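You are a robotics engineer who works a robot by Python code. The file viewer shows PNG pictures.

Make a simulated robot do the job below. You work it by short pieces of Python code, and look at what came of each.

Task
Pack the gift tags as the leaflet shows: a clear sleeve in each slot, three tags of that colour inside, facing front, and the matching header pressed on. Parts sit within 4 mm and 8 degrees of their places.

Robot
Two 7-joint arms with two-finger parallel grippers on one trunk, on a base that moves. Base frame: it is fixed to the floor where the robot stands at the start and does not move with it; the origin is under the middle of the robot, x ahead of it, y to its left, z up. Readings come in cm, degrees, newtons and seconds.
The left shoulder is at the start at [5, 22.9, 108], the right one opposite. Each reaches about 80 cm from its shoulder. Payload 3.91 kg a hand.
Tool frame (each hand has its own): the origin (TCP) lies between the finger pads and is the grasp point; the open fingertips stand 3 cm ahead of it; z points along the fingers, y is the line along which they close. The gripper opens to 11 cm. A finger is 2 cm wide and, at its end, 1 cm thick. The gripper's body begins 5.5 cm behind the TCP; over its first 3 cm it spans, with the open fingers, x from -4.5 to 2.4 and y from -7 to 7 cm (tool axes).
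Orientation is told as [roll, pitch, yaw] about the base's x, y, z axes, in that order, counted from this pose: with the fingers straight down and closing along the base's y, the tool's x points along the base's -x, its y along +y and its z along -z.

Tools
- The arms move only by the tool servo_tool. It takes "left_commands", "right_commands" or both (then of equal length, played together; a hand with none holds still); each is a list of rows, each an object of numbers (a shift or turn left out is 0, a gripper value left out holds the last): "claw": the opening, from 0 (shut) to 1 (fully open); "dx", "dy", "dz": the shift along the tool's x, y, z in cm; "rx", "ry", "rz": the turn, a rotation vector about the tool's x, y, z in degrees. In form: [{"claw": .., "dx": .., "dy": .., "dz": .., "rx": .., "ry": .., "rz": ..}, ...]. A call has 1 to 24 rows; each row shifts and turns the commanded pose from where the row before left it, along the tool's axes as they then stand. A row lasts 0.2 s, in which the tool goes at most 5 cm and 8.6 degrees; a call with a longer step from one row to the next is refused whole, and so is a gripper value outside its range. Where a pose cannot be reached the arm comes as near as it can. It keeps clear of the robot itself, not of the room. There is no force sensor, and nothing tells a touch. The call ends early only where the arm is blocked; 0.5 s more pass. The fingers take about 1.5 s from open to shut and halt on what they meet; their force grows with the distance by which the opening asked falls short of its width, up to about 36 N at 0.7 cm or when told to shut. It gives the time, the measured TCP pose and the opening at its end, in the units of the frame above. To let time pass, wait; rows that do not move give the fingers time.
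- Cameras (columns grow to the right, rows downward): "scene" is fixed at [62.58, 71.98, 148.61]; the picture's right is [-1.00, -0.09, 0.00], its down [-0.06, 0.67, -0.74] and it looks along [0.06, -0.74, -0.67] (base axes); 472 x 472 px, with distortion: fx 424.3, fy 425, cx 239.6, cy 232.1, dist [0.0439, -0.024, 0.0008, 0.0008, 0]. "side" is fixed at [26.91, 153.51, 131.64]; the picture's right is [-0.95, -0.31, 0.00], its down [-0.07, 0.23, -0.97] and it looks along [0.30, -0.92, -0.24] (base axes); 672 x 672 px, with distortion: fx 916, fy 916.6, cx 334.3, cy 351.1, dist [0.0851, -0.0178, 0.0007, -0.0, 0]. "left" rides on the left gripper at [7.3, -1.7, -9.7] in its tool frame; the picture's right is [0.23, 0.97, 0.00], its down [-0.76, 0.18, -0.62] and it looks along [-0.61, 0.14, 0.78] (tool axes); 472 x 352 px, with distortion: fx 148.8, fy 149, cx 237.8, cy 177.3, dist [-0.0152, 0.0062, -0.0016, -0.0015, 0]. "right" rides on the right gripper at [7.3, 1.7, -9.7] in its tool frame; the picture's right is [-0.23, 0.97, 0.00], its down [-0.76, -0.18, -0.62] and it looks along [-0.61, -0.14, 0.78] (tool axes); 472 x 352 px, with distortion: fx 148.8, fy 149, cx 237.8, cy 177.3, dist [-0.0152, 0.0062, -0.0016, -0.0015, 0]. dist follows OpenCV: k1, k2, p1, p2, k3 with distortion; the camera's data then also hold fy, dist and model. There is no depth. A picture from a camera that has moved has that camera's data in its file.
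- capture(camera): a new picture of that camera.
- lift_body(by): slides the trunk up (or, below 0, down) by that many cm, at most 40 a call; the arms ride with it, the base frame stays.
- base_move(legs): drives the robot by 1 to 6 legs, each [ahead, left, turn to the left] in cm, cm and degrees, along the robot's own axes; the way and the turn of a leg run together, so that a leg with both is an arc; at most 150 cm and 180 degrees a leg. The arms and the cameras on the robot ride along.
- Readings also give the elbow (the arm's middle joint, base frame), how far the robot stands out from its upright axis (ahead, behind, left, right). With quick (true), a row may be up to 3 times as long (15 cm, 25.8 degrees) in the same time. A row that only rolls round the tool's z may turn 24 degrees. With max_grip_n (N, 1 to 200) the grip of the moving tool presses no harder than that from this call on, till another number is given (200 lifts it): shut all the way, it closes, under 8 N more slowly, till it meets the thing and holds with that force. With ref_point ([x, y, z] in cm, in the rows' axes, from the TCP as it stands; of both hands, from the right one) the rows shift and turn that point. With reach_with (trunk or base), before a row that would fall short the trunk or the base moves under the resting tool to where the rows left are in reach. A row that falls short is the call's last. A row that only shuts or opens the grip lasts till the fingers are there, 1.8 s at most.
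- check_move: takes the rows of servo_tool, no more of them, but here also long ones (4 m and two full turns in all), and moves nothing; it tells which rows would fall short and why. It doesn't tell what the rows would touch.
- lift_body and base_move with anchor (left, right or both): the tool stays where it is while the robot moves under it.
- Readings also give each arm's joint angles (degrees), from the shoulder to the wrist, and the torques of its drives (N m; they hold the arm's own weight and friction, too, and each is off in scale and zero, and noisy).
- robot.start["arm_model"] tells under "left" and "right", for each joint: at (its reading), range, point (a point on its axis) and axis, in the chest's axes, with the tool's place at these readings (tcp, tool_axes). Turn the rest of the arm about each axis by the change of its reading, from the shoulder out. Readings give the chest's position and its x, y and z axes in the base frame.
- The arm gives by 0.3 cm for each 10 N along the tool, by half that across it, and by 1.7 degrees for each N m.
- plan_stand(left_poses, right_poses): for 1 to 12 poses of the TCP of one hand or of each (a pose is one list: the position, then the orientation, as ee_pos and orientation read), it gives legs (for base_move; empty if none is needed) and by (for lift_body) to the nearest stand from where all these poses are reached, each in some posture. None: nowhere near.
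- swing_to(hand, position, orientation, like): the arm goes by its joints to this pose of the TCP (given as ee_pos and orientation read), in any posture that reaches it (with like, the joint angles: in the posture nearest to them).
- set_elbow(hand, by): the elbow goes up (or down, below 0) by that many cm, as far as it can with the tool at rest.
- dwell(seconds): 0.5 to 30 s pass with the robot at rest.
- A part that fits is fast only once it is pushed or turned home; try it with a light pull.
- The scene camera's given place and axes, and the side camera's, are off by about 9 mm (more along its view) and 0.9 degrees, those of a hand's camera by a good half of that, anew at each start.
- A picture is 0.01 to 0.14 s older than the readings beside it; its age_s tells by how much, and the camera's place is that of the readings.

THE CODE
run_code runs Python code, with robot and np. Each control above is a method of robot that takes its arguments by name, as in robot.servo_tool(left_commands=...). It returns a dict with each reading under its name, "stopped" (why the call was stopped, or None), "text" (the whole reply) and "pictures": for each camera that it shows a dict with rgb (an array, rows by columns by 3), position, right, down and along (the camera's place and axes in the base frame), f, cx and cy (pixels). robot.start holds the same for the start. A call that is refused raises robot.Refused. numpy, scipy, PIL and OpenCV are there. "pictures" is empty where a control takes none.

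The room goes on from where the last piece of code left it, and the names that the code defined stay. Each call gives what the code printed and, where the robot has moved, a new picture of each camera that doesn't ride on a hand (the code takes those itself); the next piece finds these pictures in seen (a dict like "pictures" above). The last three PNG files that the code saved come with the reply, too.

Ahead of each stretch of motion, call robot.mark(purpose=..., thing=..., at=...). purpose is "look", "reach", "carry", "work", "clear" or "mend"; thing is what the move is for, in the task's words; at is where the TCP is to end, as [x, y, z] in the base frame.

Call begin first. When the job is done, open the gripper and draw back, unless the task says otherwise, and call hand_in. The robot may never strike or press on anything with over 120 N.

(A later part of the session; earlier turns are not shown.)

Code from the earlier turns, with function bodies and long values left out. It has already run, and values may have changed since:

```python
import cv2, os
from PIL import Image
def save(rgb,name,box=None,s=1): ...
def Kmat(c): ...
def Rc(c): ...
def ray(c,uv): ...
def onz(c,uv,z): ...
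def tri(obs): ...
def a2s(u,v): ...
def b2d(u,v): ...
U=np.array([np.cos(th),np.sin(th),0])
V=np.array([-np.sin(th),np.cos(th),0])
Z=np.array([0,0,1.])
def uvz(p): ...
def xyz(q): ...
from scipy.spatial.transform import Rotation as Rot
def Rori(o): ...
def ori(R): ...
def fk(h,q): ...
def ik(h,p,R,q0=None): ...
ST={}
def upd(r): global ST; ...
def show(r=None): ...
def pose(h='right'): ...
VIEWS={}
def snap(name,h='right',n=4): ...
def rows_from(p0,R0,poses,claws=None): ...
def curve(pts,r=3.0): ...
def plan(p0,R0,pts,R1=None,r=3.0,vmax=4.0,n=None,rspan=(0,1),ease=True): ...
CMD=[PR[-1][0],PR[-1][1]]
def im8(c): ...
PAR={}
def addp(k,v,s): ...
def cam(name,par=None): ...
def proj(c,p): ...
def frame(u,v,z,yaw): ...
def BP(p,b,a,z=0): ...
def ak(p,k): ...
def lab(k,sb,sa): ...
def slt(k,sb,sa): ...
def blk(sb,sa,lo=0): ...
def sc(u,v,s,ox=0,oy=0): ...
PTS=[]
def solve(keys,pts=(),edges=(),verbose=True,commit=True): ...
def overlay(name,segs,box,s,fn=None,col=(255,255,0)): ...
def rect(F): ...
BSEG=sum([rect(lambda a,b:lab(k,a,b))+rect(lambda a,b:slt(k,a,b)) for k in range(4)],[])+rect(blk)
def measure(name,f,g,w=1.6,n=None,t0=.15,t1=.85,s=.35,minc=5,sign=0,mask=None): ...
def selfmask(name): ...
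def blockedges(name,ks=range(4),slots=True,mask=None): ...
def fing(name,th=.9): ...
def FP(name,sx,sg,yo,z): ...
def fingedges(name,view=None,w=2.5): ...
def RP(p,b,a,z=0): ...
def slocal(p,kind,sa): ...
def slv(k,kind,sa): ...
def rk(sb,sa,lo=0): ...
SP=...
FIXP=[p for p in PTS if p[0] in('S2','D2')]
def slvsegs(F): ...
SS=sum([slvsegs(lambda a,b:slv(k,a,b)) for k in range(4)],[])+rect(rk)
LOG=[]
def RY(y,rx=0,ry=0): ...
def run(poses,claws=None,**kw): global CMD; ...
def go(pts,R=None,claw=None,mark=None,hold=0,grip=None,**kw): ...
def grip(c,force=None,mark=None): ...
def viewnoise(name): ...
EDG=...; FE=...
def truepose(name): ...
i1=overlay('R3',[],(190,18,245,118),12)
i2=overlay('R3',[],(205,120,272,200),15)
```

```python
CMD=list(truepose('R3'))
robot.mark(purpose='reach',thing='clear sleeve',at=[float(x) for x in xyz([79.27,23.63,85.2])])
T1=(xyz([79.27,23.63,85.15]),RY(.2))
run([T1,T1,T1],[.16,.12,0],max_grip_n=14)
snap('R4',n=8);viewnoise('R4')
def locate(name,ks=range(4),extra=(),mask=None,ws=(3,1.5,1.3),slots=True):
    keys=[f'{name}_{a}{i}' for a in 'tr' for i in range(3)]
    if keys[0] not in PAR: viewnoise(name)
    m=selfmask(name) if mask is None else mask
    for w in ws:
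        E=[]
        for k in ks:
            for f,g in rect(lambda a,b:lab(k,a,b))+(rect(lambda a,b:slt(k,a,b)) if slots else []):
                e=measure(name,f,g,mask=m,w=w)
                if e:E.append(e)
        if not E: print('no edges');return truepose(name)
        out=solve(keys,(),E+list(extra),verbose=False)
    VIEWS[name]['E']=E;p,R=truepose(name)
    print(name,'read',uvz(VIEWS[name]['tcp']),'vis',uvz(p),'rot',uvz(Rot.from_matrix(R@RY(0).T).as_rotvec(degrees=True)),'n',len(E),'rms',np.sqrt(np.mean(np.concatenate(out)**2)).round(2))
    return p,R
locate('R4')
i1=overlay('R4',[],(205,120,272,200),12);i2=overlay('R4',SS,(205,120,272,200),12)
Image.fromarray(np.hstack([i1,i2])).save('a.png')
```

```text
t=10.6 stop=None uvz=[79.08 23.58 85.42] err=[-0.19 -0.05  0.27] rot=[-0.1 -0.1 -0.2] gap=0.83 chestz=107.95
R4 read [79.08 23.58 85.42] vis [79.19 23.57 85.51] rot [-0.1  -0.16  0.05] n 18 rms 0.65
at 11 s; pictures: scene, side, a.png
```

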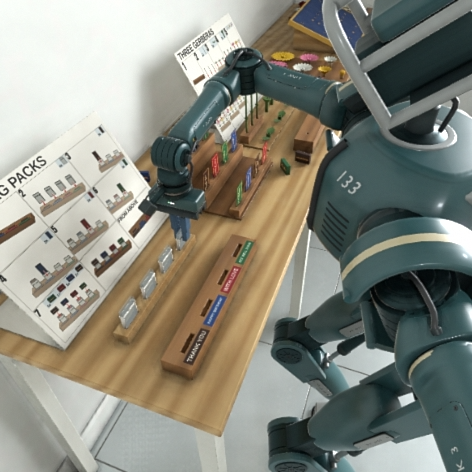

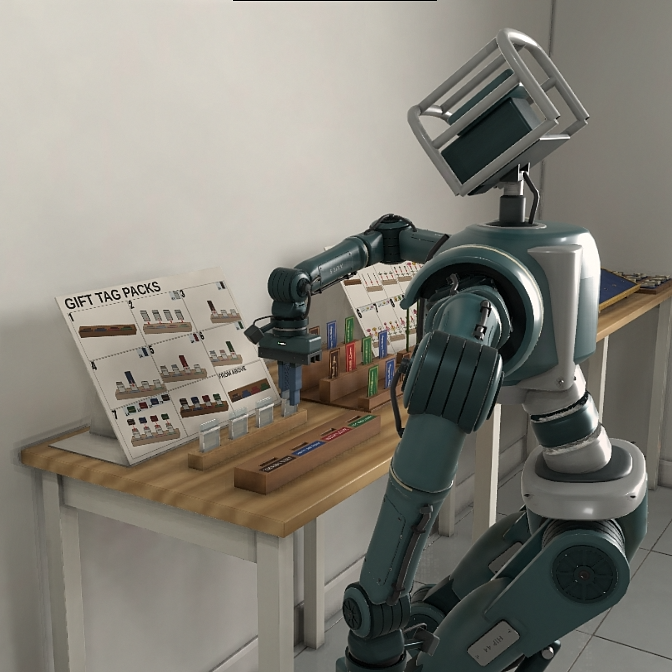

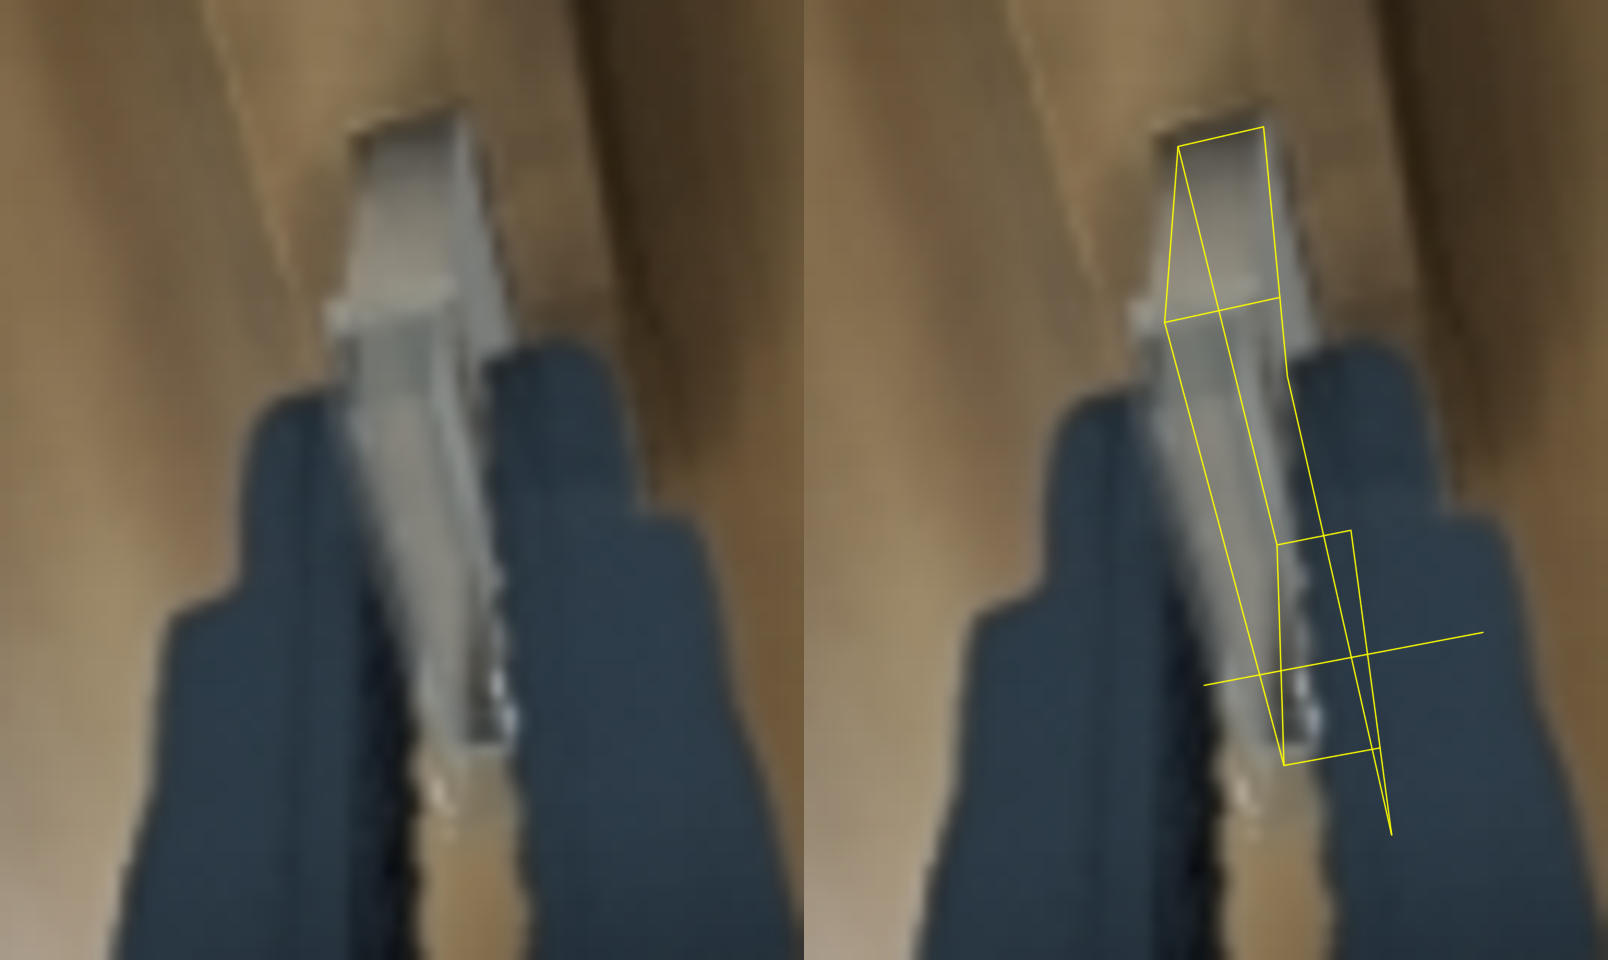

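```python
CMD=[xyz([79.12,23.62,85.44]),RY(.15)]
go([[79.2,23.62,90.6],[66.27,22.02,90.4],[66.27,22.02,89.0]],RY(.15),mark=('carry','clear sleeve'),r=[2.2,1.3],vmax=2.6,hold=1)
snap('R5',n=8);locate('R5',ks=(1,2,3));snap('D5','side',4)
i1=overlay('R5',[],(200,95,280,200),10);i2=overlay('R5',BSEG,(200,95,280,200),10)
Image.fromarray(np.hstack([i1,i2])).save('a.png')
save(im8(VIEWS['D5']),'b.png',(320,355,390,440),10)
```

```text
t=12.8 stop=None uvz=[66.02 22.23 88.82] err=[-0.25  0.21 -0.18] rot=[-0.1  -0.1  -0.15] gap=0.83 chestz=107.83
R5 read [66.02 22.23 88.82] vis [66.   22.06 88.85] rot [-0.18 -0.09  0.11] n 13 rms 0.7
at 13 s; pictures: scene, side, a.png, b.png
```

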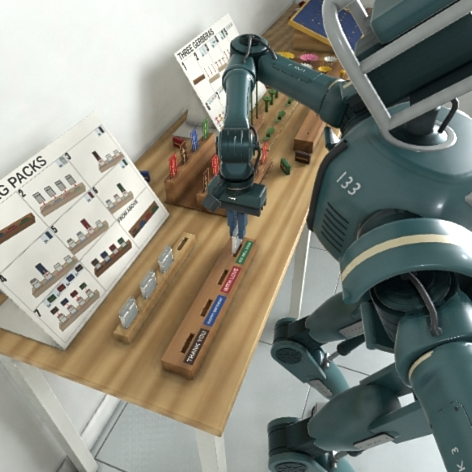

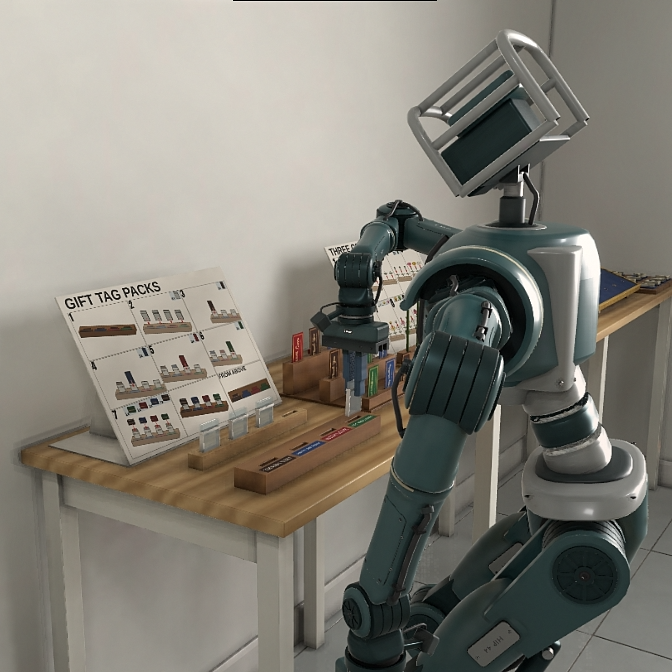

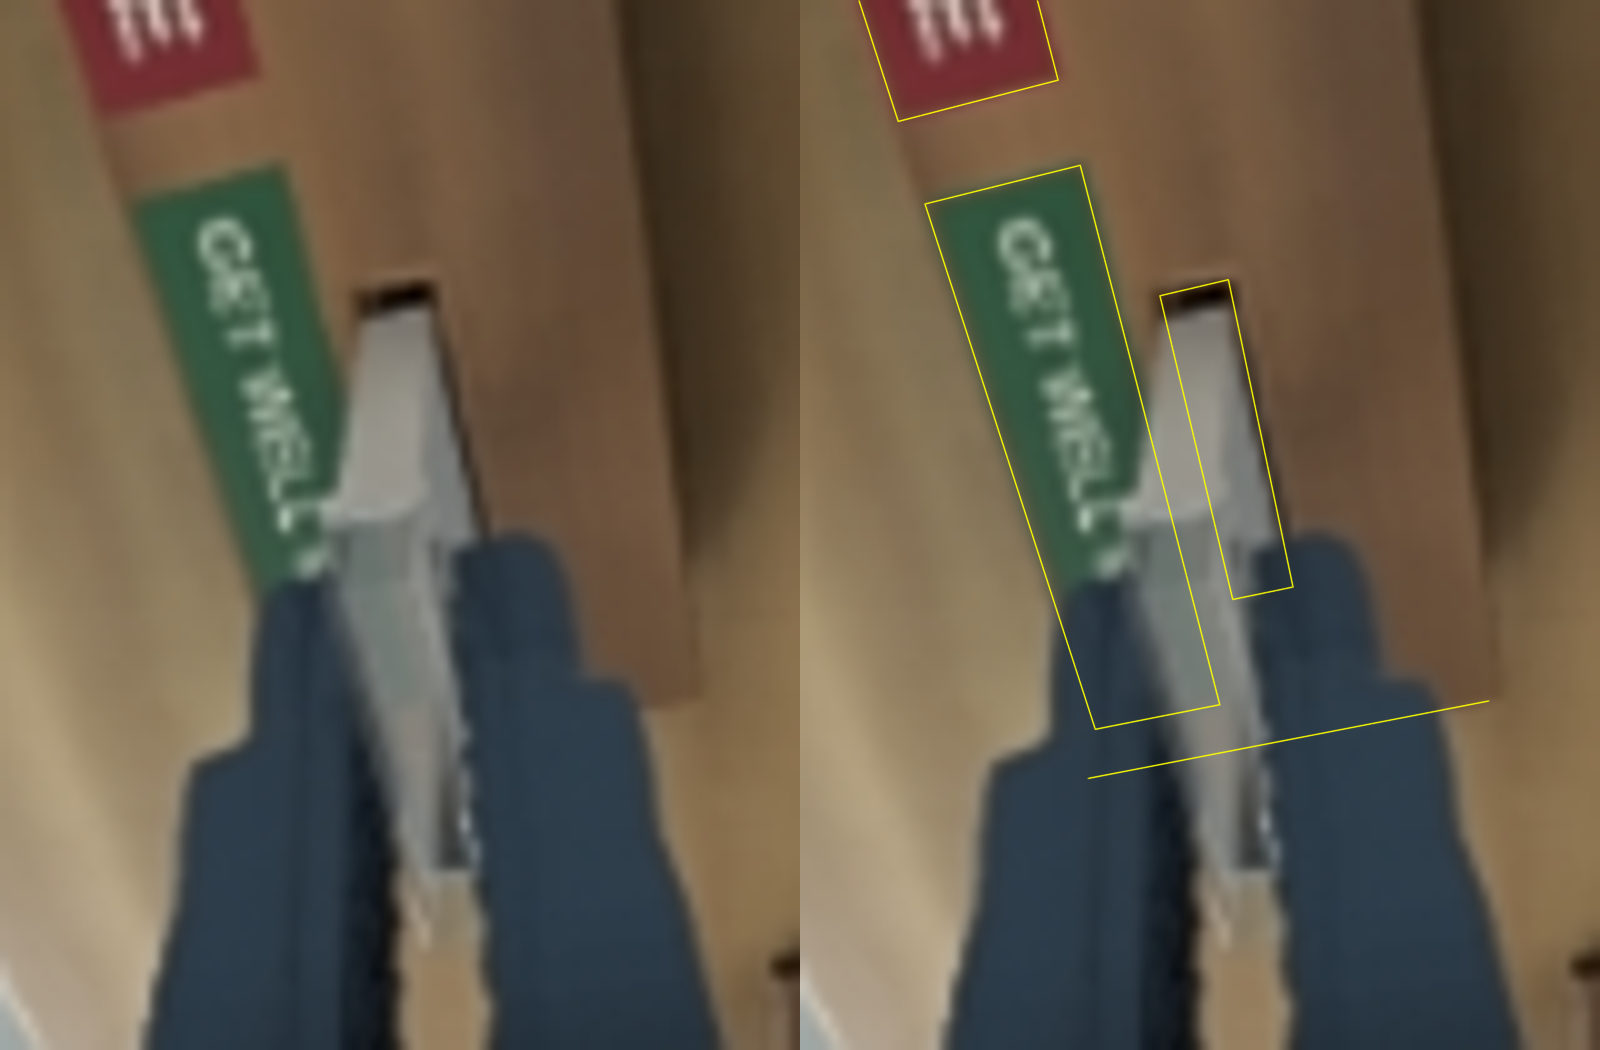

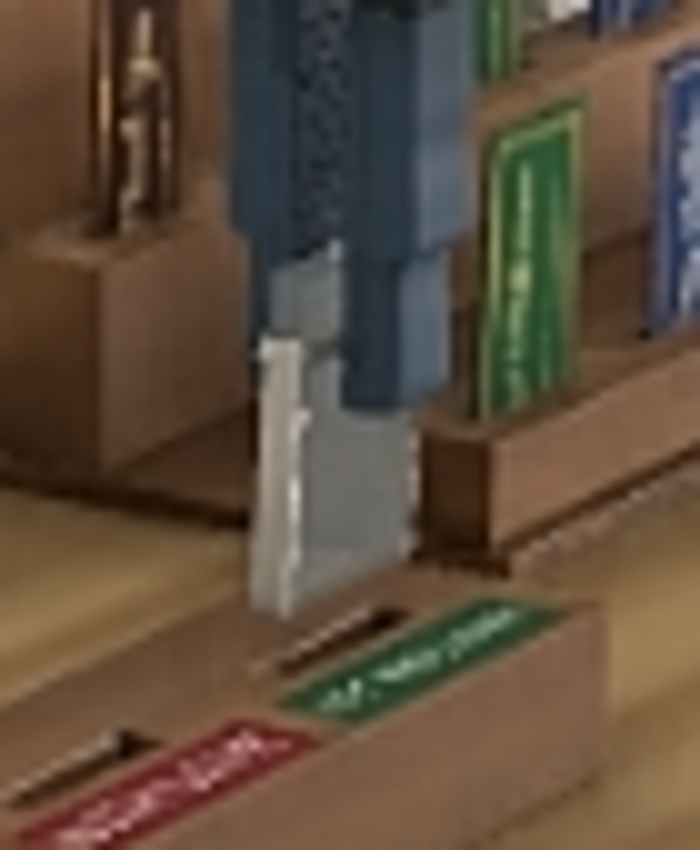

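```python
def T(*obs):
    p,e=tri([(cam(n),np.array(uv)) for n,uv in obs]);return uvz(p),np.array(e).ravel()
a=lambda u,v:('R5',sc(u,v,10,200,95));d=lambda u,v:('D5',sc(u,v,10,320,355))
print('bot front',*T(a(362,318),d(288,616)));print('bot back',*T(a(433,304),d(252,604)))
print('rim front',*T(a(322,508),d(305,341)));print('rim back',*T(a(428,492),d(258,338)))
print('slot',uvz(slt(3,-1,1)(PAR)),uvz(slt(3,1,1)(PAR)),uvz(slt(3,1,-1)(PAR)))
def onplane(n,uv,axis,val):
    c=cam(n);dd=ray(c,uv);ax=[U,V,Z][axis];return uvz(c['position']+dd*(val-c['position']@ax)/(dd@ax))
print(onplane(*d(415,553),0,65.95),onplane(*d(288,616),0,65.95))
overlay('D5',BSEG+fing('R5'),(320,355,390,440),10,'b.png');
```

```text
bot front [65.93 24.28 82.29] [-0.4  0.5 -0.4  0.1]
bot back [66.73 24.26 82.36] [-0.6  0.7 -0.6  0.1]
rim front [65.58 24.43 87.4 ] [-1.   1.4 -0.8  0.3]
rim back [66.54 24.37 87.31] [-0.7  0.9 -0.5  0.2]
slot [65.92 24.19 81.06] [66.77 24.19 81.06] [66.78 19.91 81.06]
[65.95 19.77 82.28] [65.95 24.12 82.26]
at 13 s; pictures: b.png
```

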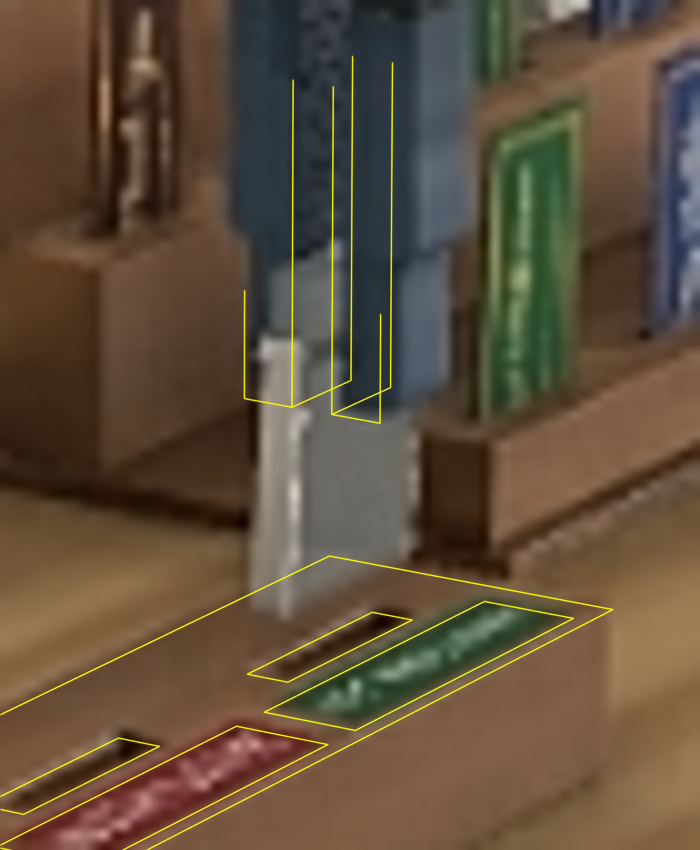

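```python
CMD=list(truepose('R5'))
go([[66.35,22.02,87.95]],RY(.1,0,2.7),mark=('carry','clear sleeve'),n=2,hold=1)
snap('R6',n=8);locate('R6',ks=(1,2,3));snap('D6','side',4)
def tl(name,u,v,z): 
    p,R=truepose(name);return R.T@(xyz([u,v,z])-p)
p6,R6=truepose('R6')
for q in((65.93,24.22,82.3),(66.73,24.22,82.3),(65.6,24.3,87.35),(66.54,24.3,87.35)): print(uvz(p6+R6@tl('R5',*q)))
i1=overlay('R6',[],(200,95,280,200),8);i2=overlay('D6',[],(320,355,390,440),840/85)
Image.fromarray(np.hstack([i1,i2[:840]])).save('a.png')
```

```text
t=13.6 stop=None uvz=[66.46 21.92 87.89] err=[ 0.11 -0.1  -0.06] rot=[ 0.4  0.  -0.1] gap=0.83 chestz=107.83
R6 read [66.46 21.92 87.89] vis [66.54 21.87 87.9 ] rot [0.38 2.67 0.05] n 12 rms 0.71
[66.16 24.09 81.38]
[66.96 24.09 81.34]
[66.07 24.12 86.44]
[67.01 24.12 86.4 ]
at 14 s; pictures: scene, side, a.png
```

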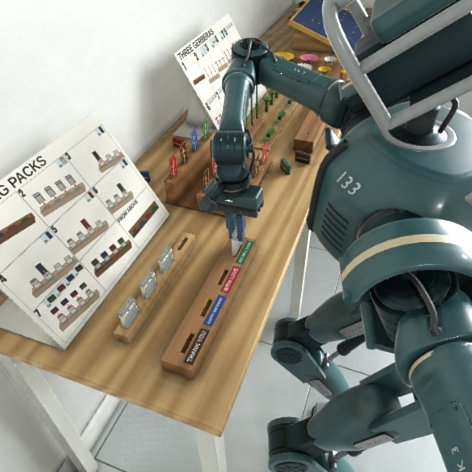

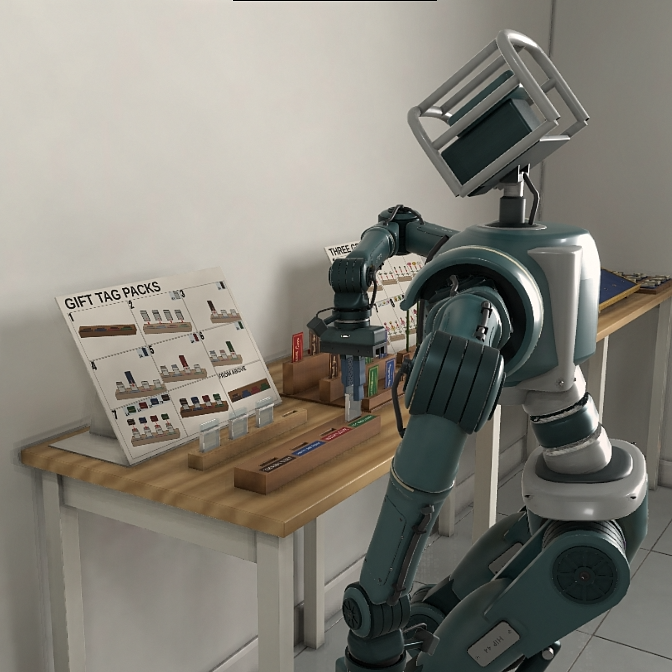

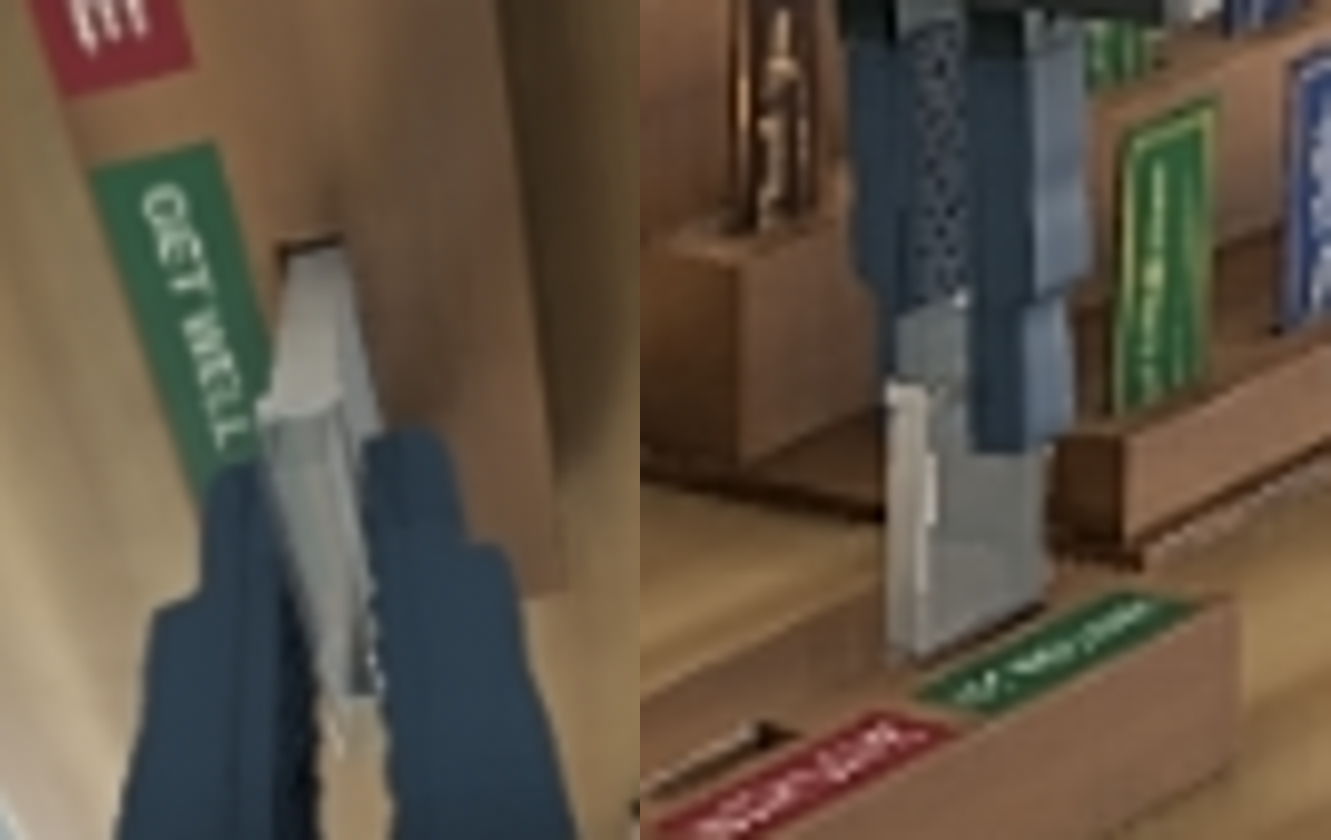

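```python
c=VIEWS['R0'];MT=c['Rt'].T@(c['position']-c['tcp']);MR=Rc(c)@c['Rt'];print(MT,MR)
for n in('R1','R2','R3','R4','R5','R6'):
    c=VIEWS[n];print(n,c['Rt'].T@(c['position']-c['tcp']),np.degrees(Rot.from_matrix((Rc(c)@c['Rt']).T@MR).as_rotvec()))
cc=robot.capture(camera='right');print(cc['text'],cc['taken'])
snap('R6b',n=8);print(VIEWS['R6b']['position'],VIEWS['R6']['position']);locate('R6b',ks=(1,2,3))
print(np.abs(VIEWS['R6b']['img']-VIEWS['R6']['img']).mean())
print(ST['text'])
```

```text
[ 7.3   1.8  -9.73] [[-0.23  0.97  0.  ]
 [-0.76 -0.18 -0.62]
 [-0.61 -0.14  0.78]]
R1 [ 7.33  1.9  -9.75] [ 0.01 -0.18  0.03]
R2 [ 7.4   1.64 -9.68] [ 0.02 -0.1   0.02]
R3 [ 7.41  1.55 -9.87] [-0.02 -0.14 -0.08]
R4 [ 7.44  1.59 -9.59] [-0.02 -0.15 -0.07]
R5 [ 7.48  1.8  -9.75] [-0.04 -0.15 -0.  ]
R6 [ 7.45  1.64 -9.7 ] [-0.05 -0.02 -0.04]
taken 
[73.91  9.79 97.55] [73.91  9.79 97.55]
R6b read [66.46 21.92 87.89] vis [66.54 21.87 87.9 ] rot [0.38 2.67 0.05] n 12 rms 0.71
2.063794
time_s: 13.6
left_ee_pos: [50.15, 62.96, 60.62]
left_orientation: [0.0, 0.0, 45.6]
left_finger_gap: 11.0
left_joint angles: [65.0, 98.5, -139.1, 109.9, -134.3, 22.6, -94.1]
left_joint torques: [0.48, 4.92, 2.67, 1.18, 0.0, -0.03, -0.03]
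left_elbow: [41.3, 68.95, 107.94]
right_ee_pos: [69.91, 3.24, 87.89]
right_orientation: [-2.7, 0.4, -105.6]
right_finger_gap: 0.83
right_joint angles: [99.6, 39.6, -102.0, 131.7, -85.8, 79.6, 15.9]
right_joint torques: [11.09, 0.05, 4.86, 0.19, 0.02, -0.12, 0.01]
right_elbow: [68.99, -26.64, 111.32]
right joints allow a turn about the tool's z of: [160.0, -180.0]
trunk travel left (down, up): [-30.0, 20.3]
robot x, y, heading: [39.04, 14.68, -0.6]
stands out: [36.9, 29.5, 59.5, 47.5]
chest position: [39.67, 14.71, 107.83]
chest axes: [[1.0, -0.0084, 0.0], [0.0084, 1.0, 0.0003], [0.0, -0.0003, 1.0]]
at 14 s; pictures: none, as the robot has not moved
```

```python
names=['R0','R1','R2','R3','R4','R5','R6']
MR=Rot.from_matrix([Rot.from_matrix(Rc(VIEWS[n])@VIEWS[n]['Rt']).as_matrix() for n in names]).mean().as_matrix()
MT=np.array([7.33,1.7,-9.72])
UVZ=np.array([U,V,Z])
def prep(c):
    if 'p0' not in c:
        R2_=Rot.from_matrix(Rc(c).T@MR).as_matrix();c['R0']=Rot.from_matrix([R2_,c['Rt']]).mean().as_matrix()
        c['p0']=(c['tcp']+c['position']-c['R0']@MT)/2
def truepose(name,par=None):
    par=par or PAR;c=VIEWS[name];prep(c)
    t=np.array([par.get(f'{name}_t{i}',0) for i in range(3)]);rv=np.array([par.get(f'{name}_r{i}',0) for i in range(3)])
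    return c['p0']+t@UVZ,cv2.Rodrigues(np.radians(rv)@UVZ)[0]@c['R0']
cam_old=cam
def cam(name,par=None):
    par=par or PAR;c=VIEWS[name]
    if c['cam']!='right': return cam_old(name,par)
    p,Rt=truepose(name,par);t=np.array([par[f'right_t{i}'] for i in range(3)]);rv=np.array([par[f'right_r{i}'] for i in range(3)])
    R=cv2.Rodrigues(np.radians(rv))[0]@MR@Rt.T
    return dict(position=p+Rt@(MT+MR.T@t),right=R[0],down=R[1],along=R[2],f=c['f'],fy=c['fy'],cx=c['cx'],cy=c['cy'],dist=c['dist'])
def FP(name,sx,sg,yo,z):
    c=VIEWS[name]
    def f(p):
        o,R=truepose(name,p);return o+R@np.array([sx*p['fw'],sg*(c['gap']/2+p['fg']+yo*p['fth']),p['ft']-z])
    return f
def viewnoise(name):
    for i in range(3): addp(f'{name}_t{i}',0,.06);addp(f'{name}_r{i}',0,.07)
for k in list(PAR):
    if k.startswith('R6b'): del PAR[k]
for n in names: viewnoise(n)
def fing(name):
    S=[]
    for sg in(-1,1): S+=[(FP(name,1,sg,0,0),FP(name,1,sg,0,6)),(FP(name,-1,sg,0,0),FP(name,-1,sg,0,6)),(FP(name,1,sg,0,0),FP(name,-1,sg,0,0)),(FP(name,1,sg,0,0),FP(name,1,sg,1,0)),(FP(name,1,sg,1,0),FP(name,1,sg,1,2))]
    return S
CAMK=[f'{c}_{a}{i}' for c in('right','left','scene','side') for a in 'tr' for i in range(3)]
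BK=['bu','bv','bz','byaw','pitch','sa','sb','lb0','la','lb','Ba','Bf','Bb','bh'];FK=['fw','ft','fg','fth']
def vk(ns): return [f'{n}_{a}{i}' for n in ns for a in 'tr' for i in range(3)]
def blockedges2(name,ks,sk,w=1.3):
    m=selfmask(name);E=[]
    for f,g in sum([rect(lambda a,b:lab(k,a,b)) for k in ks]+[rect(lambda a,b:slt(k,a,b)) for k in sk],[]):
        e=measure(name,f,g,mask=m,w=w)
        if e:E.append(e)
    return E
FIXP=[(n,f,uv,1.2) for n,f,uv,s in PTS if n in('S2','D2')]
A4=range(4)
for it,w in enumerate((3,1.8,1.3,1.3)):
    EDG=sum([blockedges2(n,A4,A4,w) for n in ('R1','R2','R3','R4','L1','S2')],[])+sum([blockedges2(n,(1,2),(1,2),w)+[e for e in [measure(n,lab(3,-1,1),lab(3,1,1),w=w),measure(n,lab(3,-1,1),lab(3,-1,-1),t1=.45,w=w)] if e] for n in('R5','R6')],[])
    EDG+=[e for f,g in [(lab(k,1,1),lab(k,1,-1)) for k in A4]+[(lab(k,-1,1),lab(k,-1,-1)) for k in A4]+[(lab(k,-1,s),lab(k,1,s)) for k in A4 for s in(-1,1)]+[(blk(-1,1),blk(-1,1,1)),(blk(1,1),blk(1,1,1)),(blk(-1,-1),blk(-1,-1,1)),(blk(-1,1),blk(1,1))] for e in [measure('D2',f,g,w=min(w,1.5),s=.5)] if e]
    FE=fingedges('R1')+fingedges('R2')+fingedges('R3')+fingedges('R2','D2')+fingedges('R2','S2')
    out=solve(CAMK+BK+FK+vk(names[1:]+['L1']),FIXP,EDG+FE,verbose=it==3)
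for n in names[1:]: p,R=truepose(n);print(n,uvz(VIEWS[n]['p0']),uvz(p),uvz(Rot.from_matrix(R@RY(0).T).as_rotvec(degrees=True)))
a=lambda u,v:('R5',sc(u,v,10,200,95));d=lambda u,v:('D5',sc(u,v,10,320,355))
print('bot front',*T(a(362,318),d(288,616)));print('bot back',*T(a(433,304),d(252,604)))
print('rim front',*T(a(322,508),d(305,341)));print('rim back',*T(a(428,492),d(258,338)))
print('slot',uvz(slt(3,-1,1)(PAR)),uvz(slt(3,1,1)(PAR)),uvz(slt(3,1,-1)(PAR)))
overlay('D5',BSEG+fing('R5'),(320,355,390,440),10,'b.png');
```

```text
right_t0=-0.51±0.03 right_t1=0.07±0.05 right_t2=-0.83±0.06 right_r0=-0.54±0.08 right_r1=-0.41±0.10 right_r2=-0.09±0.08 left_t0=0.14±0.18 left_t1=0.13±0.18 left_t2=-1.10±0.19 left_r0=0.04±0.28 left_r1=-0.21±0.21 left_r2=0.01±0.17 scene_t0=0.52±0.32 scene_t1=-0.47±0.35 scene_t2=0.82±0.26 scene_r0=-0.02±0.21 scene_r1=0.70±0.19 scene_r2=-0.43±0.15 side_t0=-0.01±0.45 side_t1=0.21±0.38 side_t2=-1.52±0.60 side_r0=-0.18±0.13 side_r1=-0.84±0.16 side_r2=-0.05±0.19 bu=66.27±0.04 bv=34.89±0.04 bz=81.08±0.08 byaw=0.14±0.11 pitch=8.52±0.02 sa=2.15±0.01 sb=0.44±0.01 lb0=-1.91±0.01 la=3.80±0.01 lb=0.95±0.01 Ba=17.46±0.09 Bf=-3.15±0.06 Bb=2.99±0.08 bh=3.11±0.12 fw=0.96±0.02 ft=3.02±0.06 fg=0.08±0.01 fth=0.98±0.02 rms 0.49
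R1 [ 75.64  21.97 107.33] [ 75.61  21.91 107.28] [ -0.02   0.   105.07]
R2 [79.64 24.36 93.6 ] [79.68 24.41 93.58] [-0.08 -0.03  0.04]
R3 [79.43 23.65 85.22] [79.39 23.66 85.26] [-0.13 -0.02  0.14]
R4 [79.03 23.63 85.36] [79.06 23.68 85.36] [-0.11 -0.14  0.03]
R5 [66.07 22.31 88.84] [66.05 22.21 88.83] [-0.15 -0.11  0.04]
R6 [66.43 21.99 87.88] [66.47 22.02 87.89] [0.45 2.68 0.06]
bot front [65.87 24.35 82.32] [-0.5  0.6 -0.5  0.1]
bot back [66.67 24.34 82.4 ] [-0.7  0.8 -0.6  0.1]
rim front [65.52 24.51 87.44] [-1.   1.5 -0.8  0.3]
rim back [66.48 24.46 87.36] [-0.7  1.  -0.5  0.2]
slot [65.85 24.26 81.08] [66.74 24.27 81.08] [66.75 19.97 81.08]
at 14 s; pictures: b.png
```

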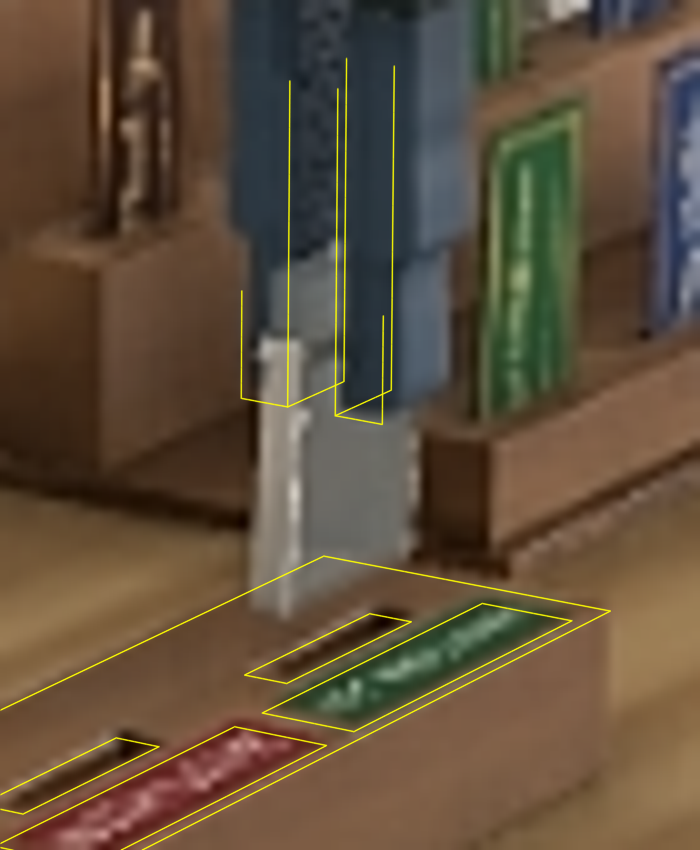

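```python
for n in('D0','D2','D5','D6'): print(VIEWS[n]['position'],VIEWS[n]['along'].round(4).tolist(),cv2.phaseCorrelate(VIEWS['D2']['img'][260:470,50:200,1].copy(),VIEWS[n]['img'][260:470,50:200,1].copy())[0])
overlay('D2',BSEG+[(blk(a_,b_),blk(a_,b_,1)) for a_,b_ in((-1,1),(1,1),(-1,-1))],(225,405,390,500),9,'b.png');
```

```text
[ 26.91 153.51 131.64] [0.3006, -0.9235, -0.2382] (0.011599027973147713, -0.004928137652854048)
[ 26.91 153.51 131.64] [0.3006, -0.9235, -0.2382] (-4.8180623934968025e-09, -1.4210854715202004e-14)
[ 26.91 153.51 131.64] [0.3006, -0.9235, -0.2382] (-0.00803669746819935, -0.0024312807477429033)
[ 26.91 153.51 131.64] [0.3006, -0.9235, -0.2382] (-0.011910136205230515, 0.001599187068535457)
at 14 s; pictures: b.png
```

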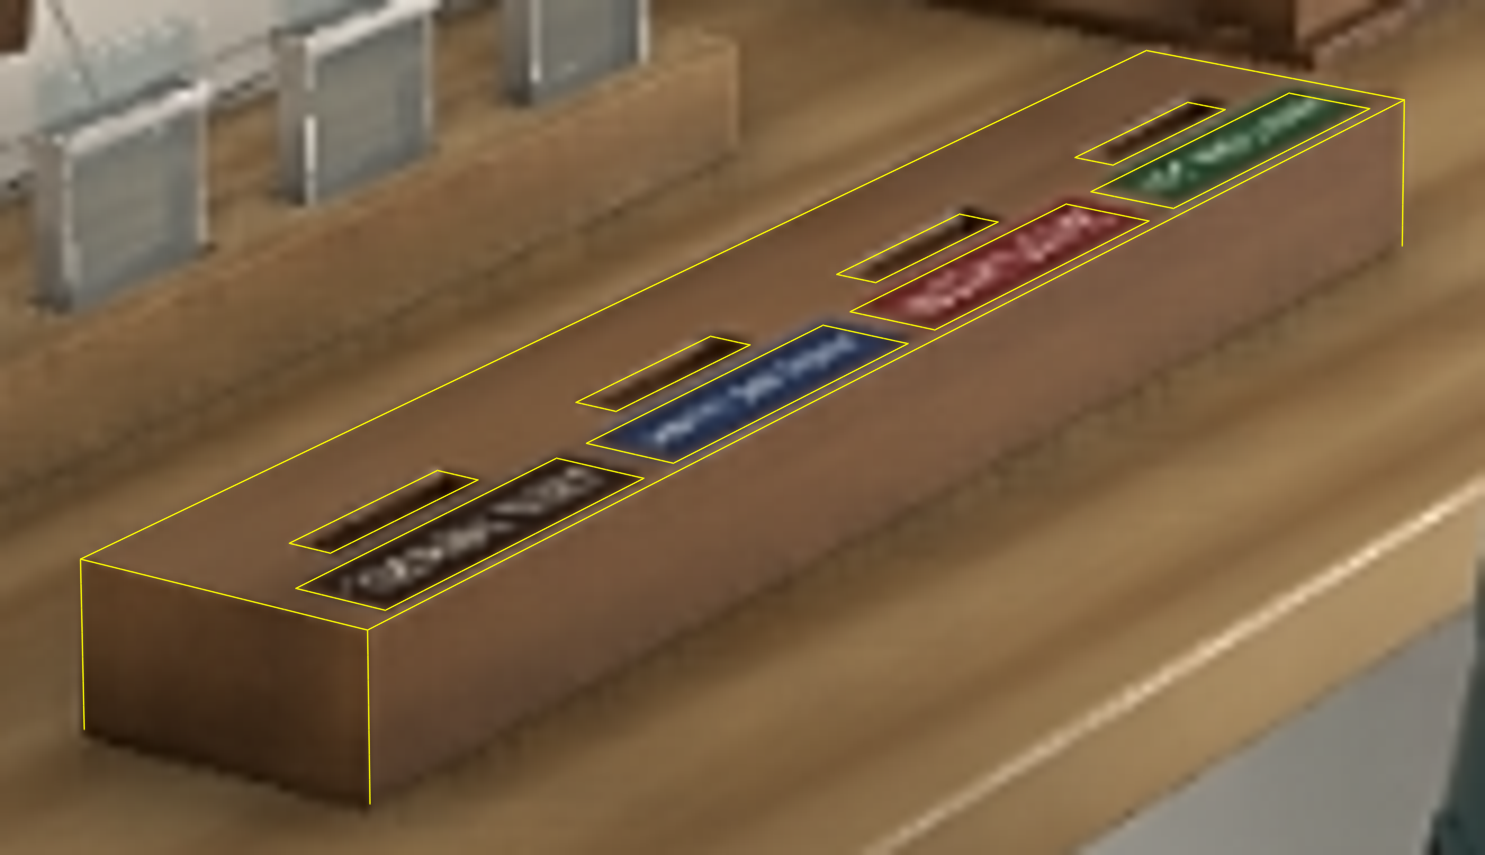

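```python
def rectify(name,z,u0,u1,v0,v1,ppc=100,segs=(),grid=0.5):
    # top view of plane z: columns +u, rows -v
    us=np.arange(u0,u1,1/ppc);vs=np.arange(v1,v0,-1/ppc);uu,vv=np.meshgrid(us,vs)
    W=uu[...,None]*U+vv[...,None]*V+z*Z;q=proj(cam(name),W.reshape(-1,3)).reshape(*uu.shape,2).astype(np.float32)
    im=np.clip(cv2.remap(VIEWS[name]['img'],q[...,0],q[...,1],cv2.INTER_CUBIC),0,255).astype(np.uint8)
    for u in np.arange(np.ceil(u0/grid)*grid,u1,grid):
        x=int(round((u-u0)*ppc));cv2.line(im,(x,0),(x,12),(255,255,0),1)
        if abs(u-round(u))<1e-6: cv2.putText(im,f'{u:.0f}',(x+2,24),0,.45,(255,255,0),1)
        for v in np.arange(np.ceil(v0/grid)*grid,v1,grid): cv2.circle(im,(x,int(round((v1-v)*ppc))),1,(0,255,255),-1)
    for v in np.arange(np.ceil(v0),v1): cv2.putText(im,f'{v:.0f}',(2,int((v1-v)*ppc)+4),0,.45,(255,255,0),1)
    for sg in segs:
        a,b=[uvz(x(PAR)) if callable(x) else np.array(x) for x in sg[:2]]
        cv2.line(im,(int(round((a[0]-u0)*ppc)),int(round((v1-a[1])*ppc))),(int(round((b[0]-u0)*ppc)),int(round((v1-b[1])*ppc))),(255,0,255),1)
    return im
Image.fromarray(np.hstack([rectify('R6',81.38,65,67.6,22,25.5,200,rect(lambda a,b:slt(3,a,b))),rectify('R5',82.33,65,67.6,22,25.5,200,rect(lambda a,b:slt(3,a,b)))])).save('a.png')
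```

```text
at 14 s; pictures: a.png
```

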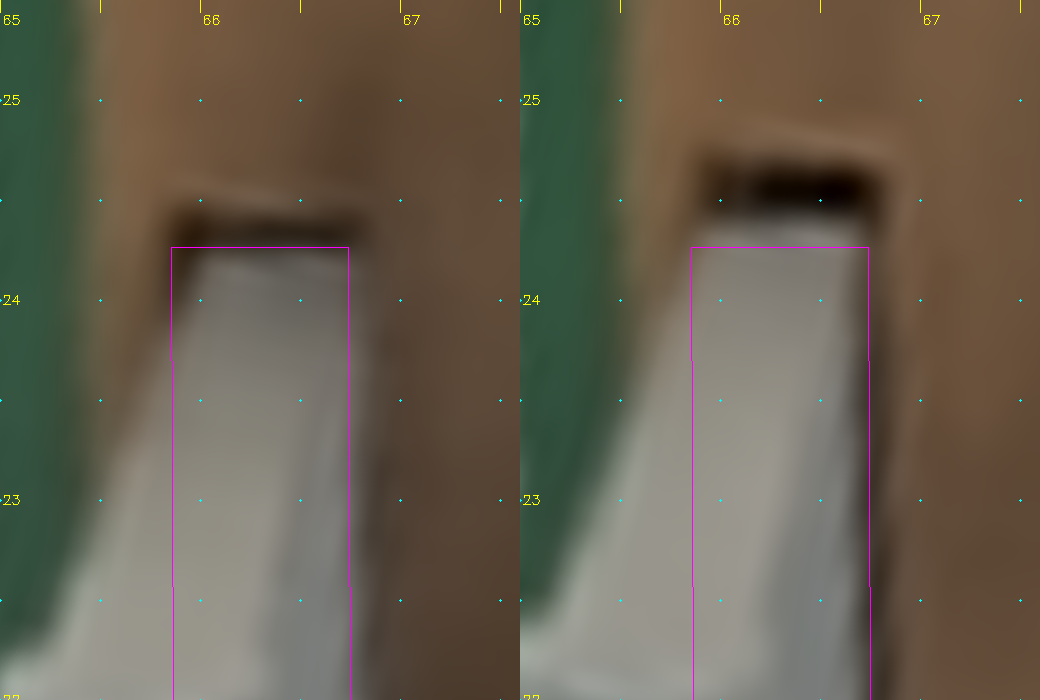

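```python
CMD=list(truepose('R6'))
go([[66.35,22.0,87.6],[66.35,22.0,85.35]],RY(.1,0.25,2.7),mark=('carry','clear sleeve'),r=.2,n=5,hold=1)
snap('R7',n=8);snap('D7','side',4)
def locate(name,ks=A4,sk=None,extra=(),ws=(3,1.5,1.3),quiet=False):
    keys=vk([name]);viewnoise(name);sk=ks if sk is None else sk
    for w in ws:
        E=blockedges2(name,ks,sk,w)+[e for x in extra for e in [measure(name,x[0],x[1],w=w,**(x[2] if len(x)>2 else {}))] if e]
        if not E: print('no edges');return truepose(name)
        out=solve(keys,(),E,verbose=False)
    VIEWS[name]['E']=E;p,R=truepose(name)
    if not quiet: print(name,'read',uvz(VIEWS[name]['p0']),'vis',uvz(p),'rot',uvz(Rot.from_matrix(R@RY(0).T).as_rotvec(degrees=True)),'n',len(E),'rms',np.sqrt(np.mean(np.concatenate(out)**2)).round(2))
    return p,R
def ownlab(k): return [(lab(k,-1,1),lab(k,1,1)),(lab(k,-1,1),lab(k,-1,-1),dict(t1=.4))]
locate('R7',(1,2),extra=ownlab(3))
print(ST['right_joint torques'])
i1=overlay('R7',[],(200,95,280,200),8);i2=overlay('D7',[],(320,355,390,440),840/85)
Image.fromarray(np.hstack([i1,i2[:840]])).save('a.png')
```

```text
t=14.8 stop=None uvz=[66.36 22.07 85.73] err=[0.01 0.07 0.38] rot=[-0.45 -0.4   0.11] gap=0.82 chestz=107.84
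R7 read [66.33 22.05 85.78] vis [66.37 22.1  85.78] rot [-0.14  2.31  0.18] n 9 rms 0.48
[8.35, -1.31, 2.6, 0.73, 0.57, -0.33, 0.01]
at 15 s; pictures: scene, side, a.png
```

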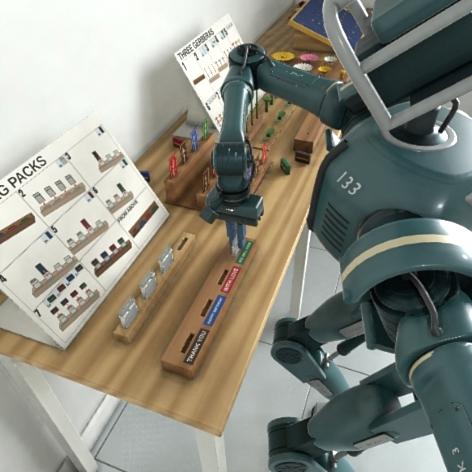

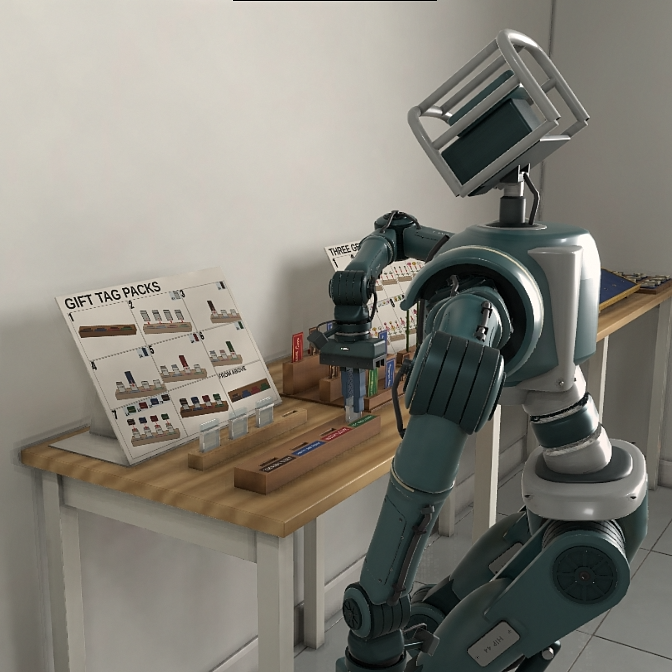

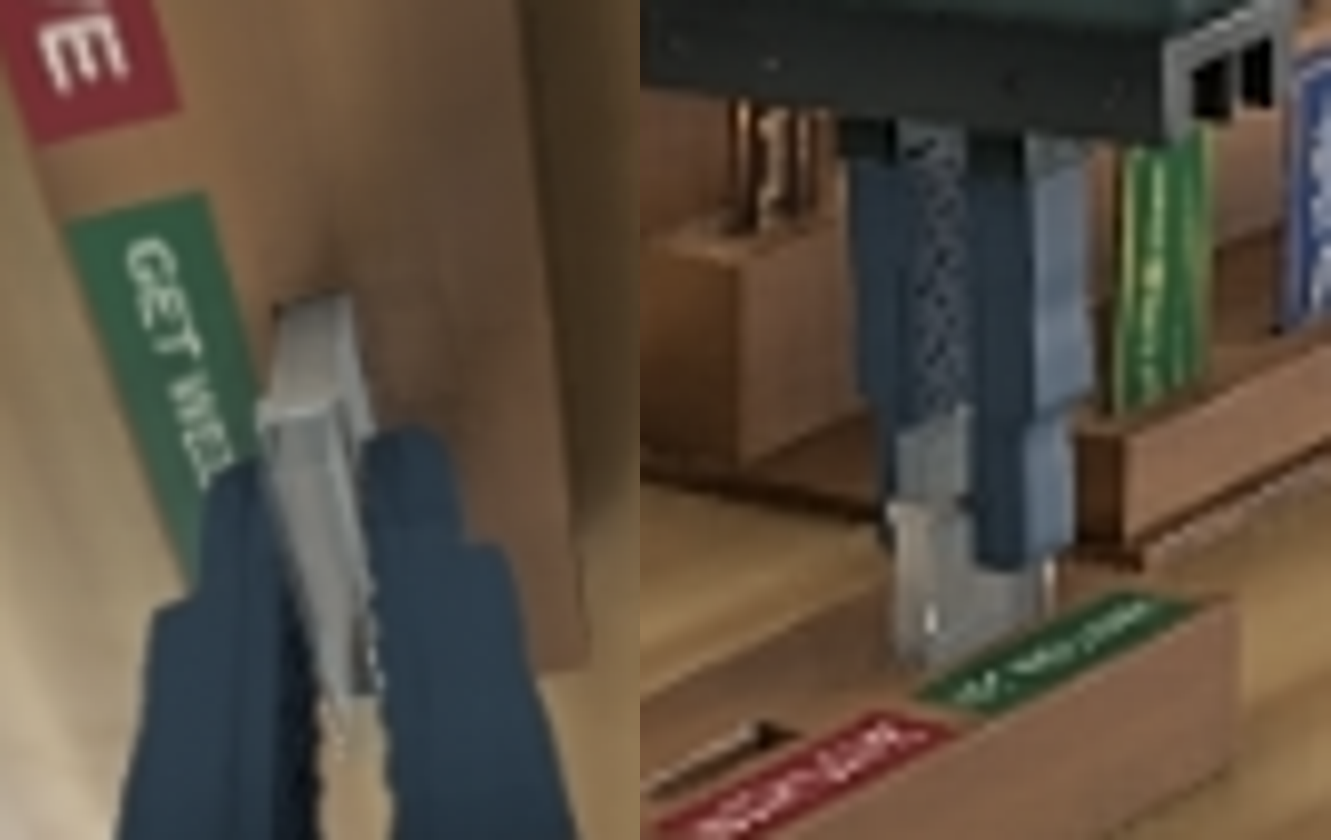

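```python
go([[66.35,22.0,85.05]],mark=('work','clear sleeve'),n=1,hold=1)
snap('R8',n=4);locate('R8',(1,2),extra=ownlab(3));print(ST['right_joint torques'])
go([[66.35,22.0,86.05]],mark=('work','clear sleeve'),n=2,hold=1)
snap('R9',n=4);locate('R9',(1,2),extra=ownlab(3));print(ST['right_joint torques'])
Image.fromarray(np.hstack([overlay(n,[],(210,120,270,200),8) for n in('R7','R8','R9')])).save('a.png')
```

```text
t=15.3 stop=None uvz=[66.35 22.09 85.72] err=[0.   0.09 0.67] rot=[-0.45 -0.4   0.11] gap=0.82 chestz=107.78
R8 read [66.33 22.08 85.77] vis [66.37 22.12 85.76] rot [-0.16  2.27  0.19] n 9 rms 0.47
[5.44, -0.88, 1.01, 0.52, 0.11, -0.72, -0.01]
t=16.1 stop=None uvz=[66.37 22.01 86.08] err=[0.02 0.01 0.03] rot=[-0.35 -0.4   0.11] gap=0.82 chestz=107.87
R9 read [66.34 22.04 86.11] vis [66.38 22.09 86.11] rot [-0.08  2.34  0.16] n 9 rms 0.52
[10.46, -0.12, 4.76, 1.71, 0.7, -0.24, 0.08]
at 16 s; pictures: scene, side, a.png
```

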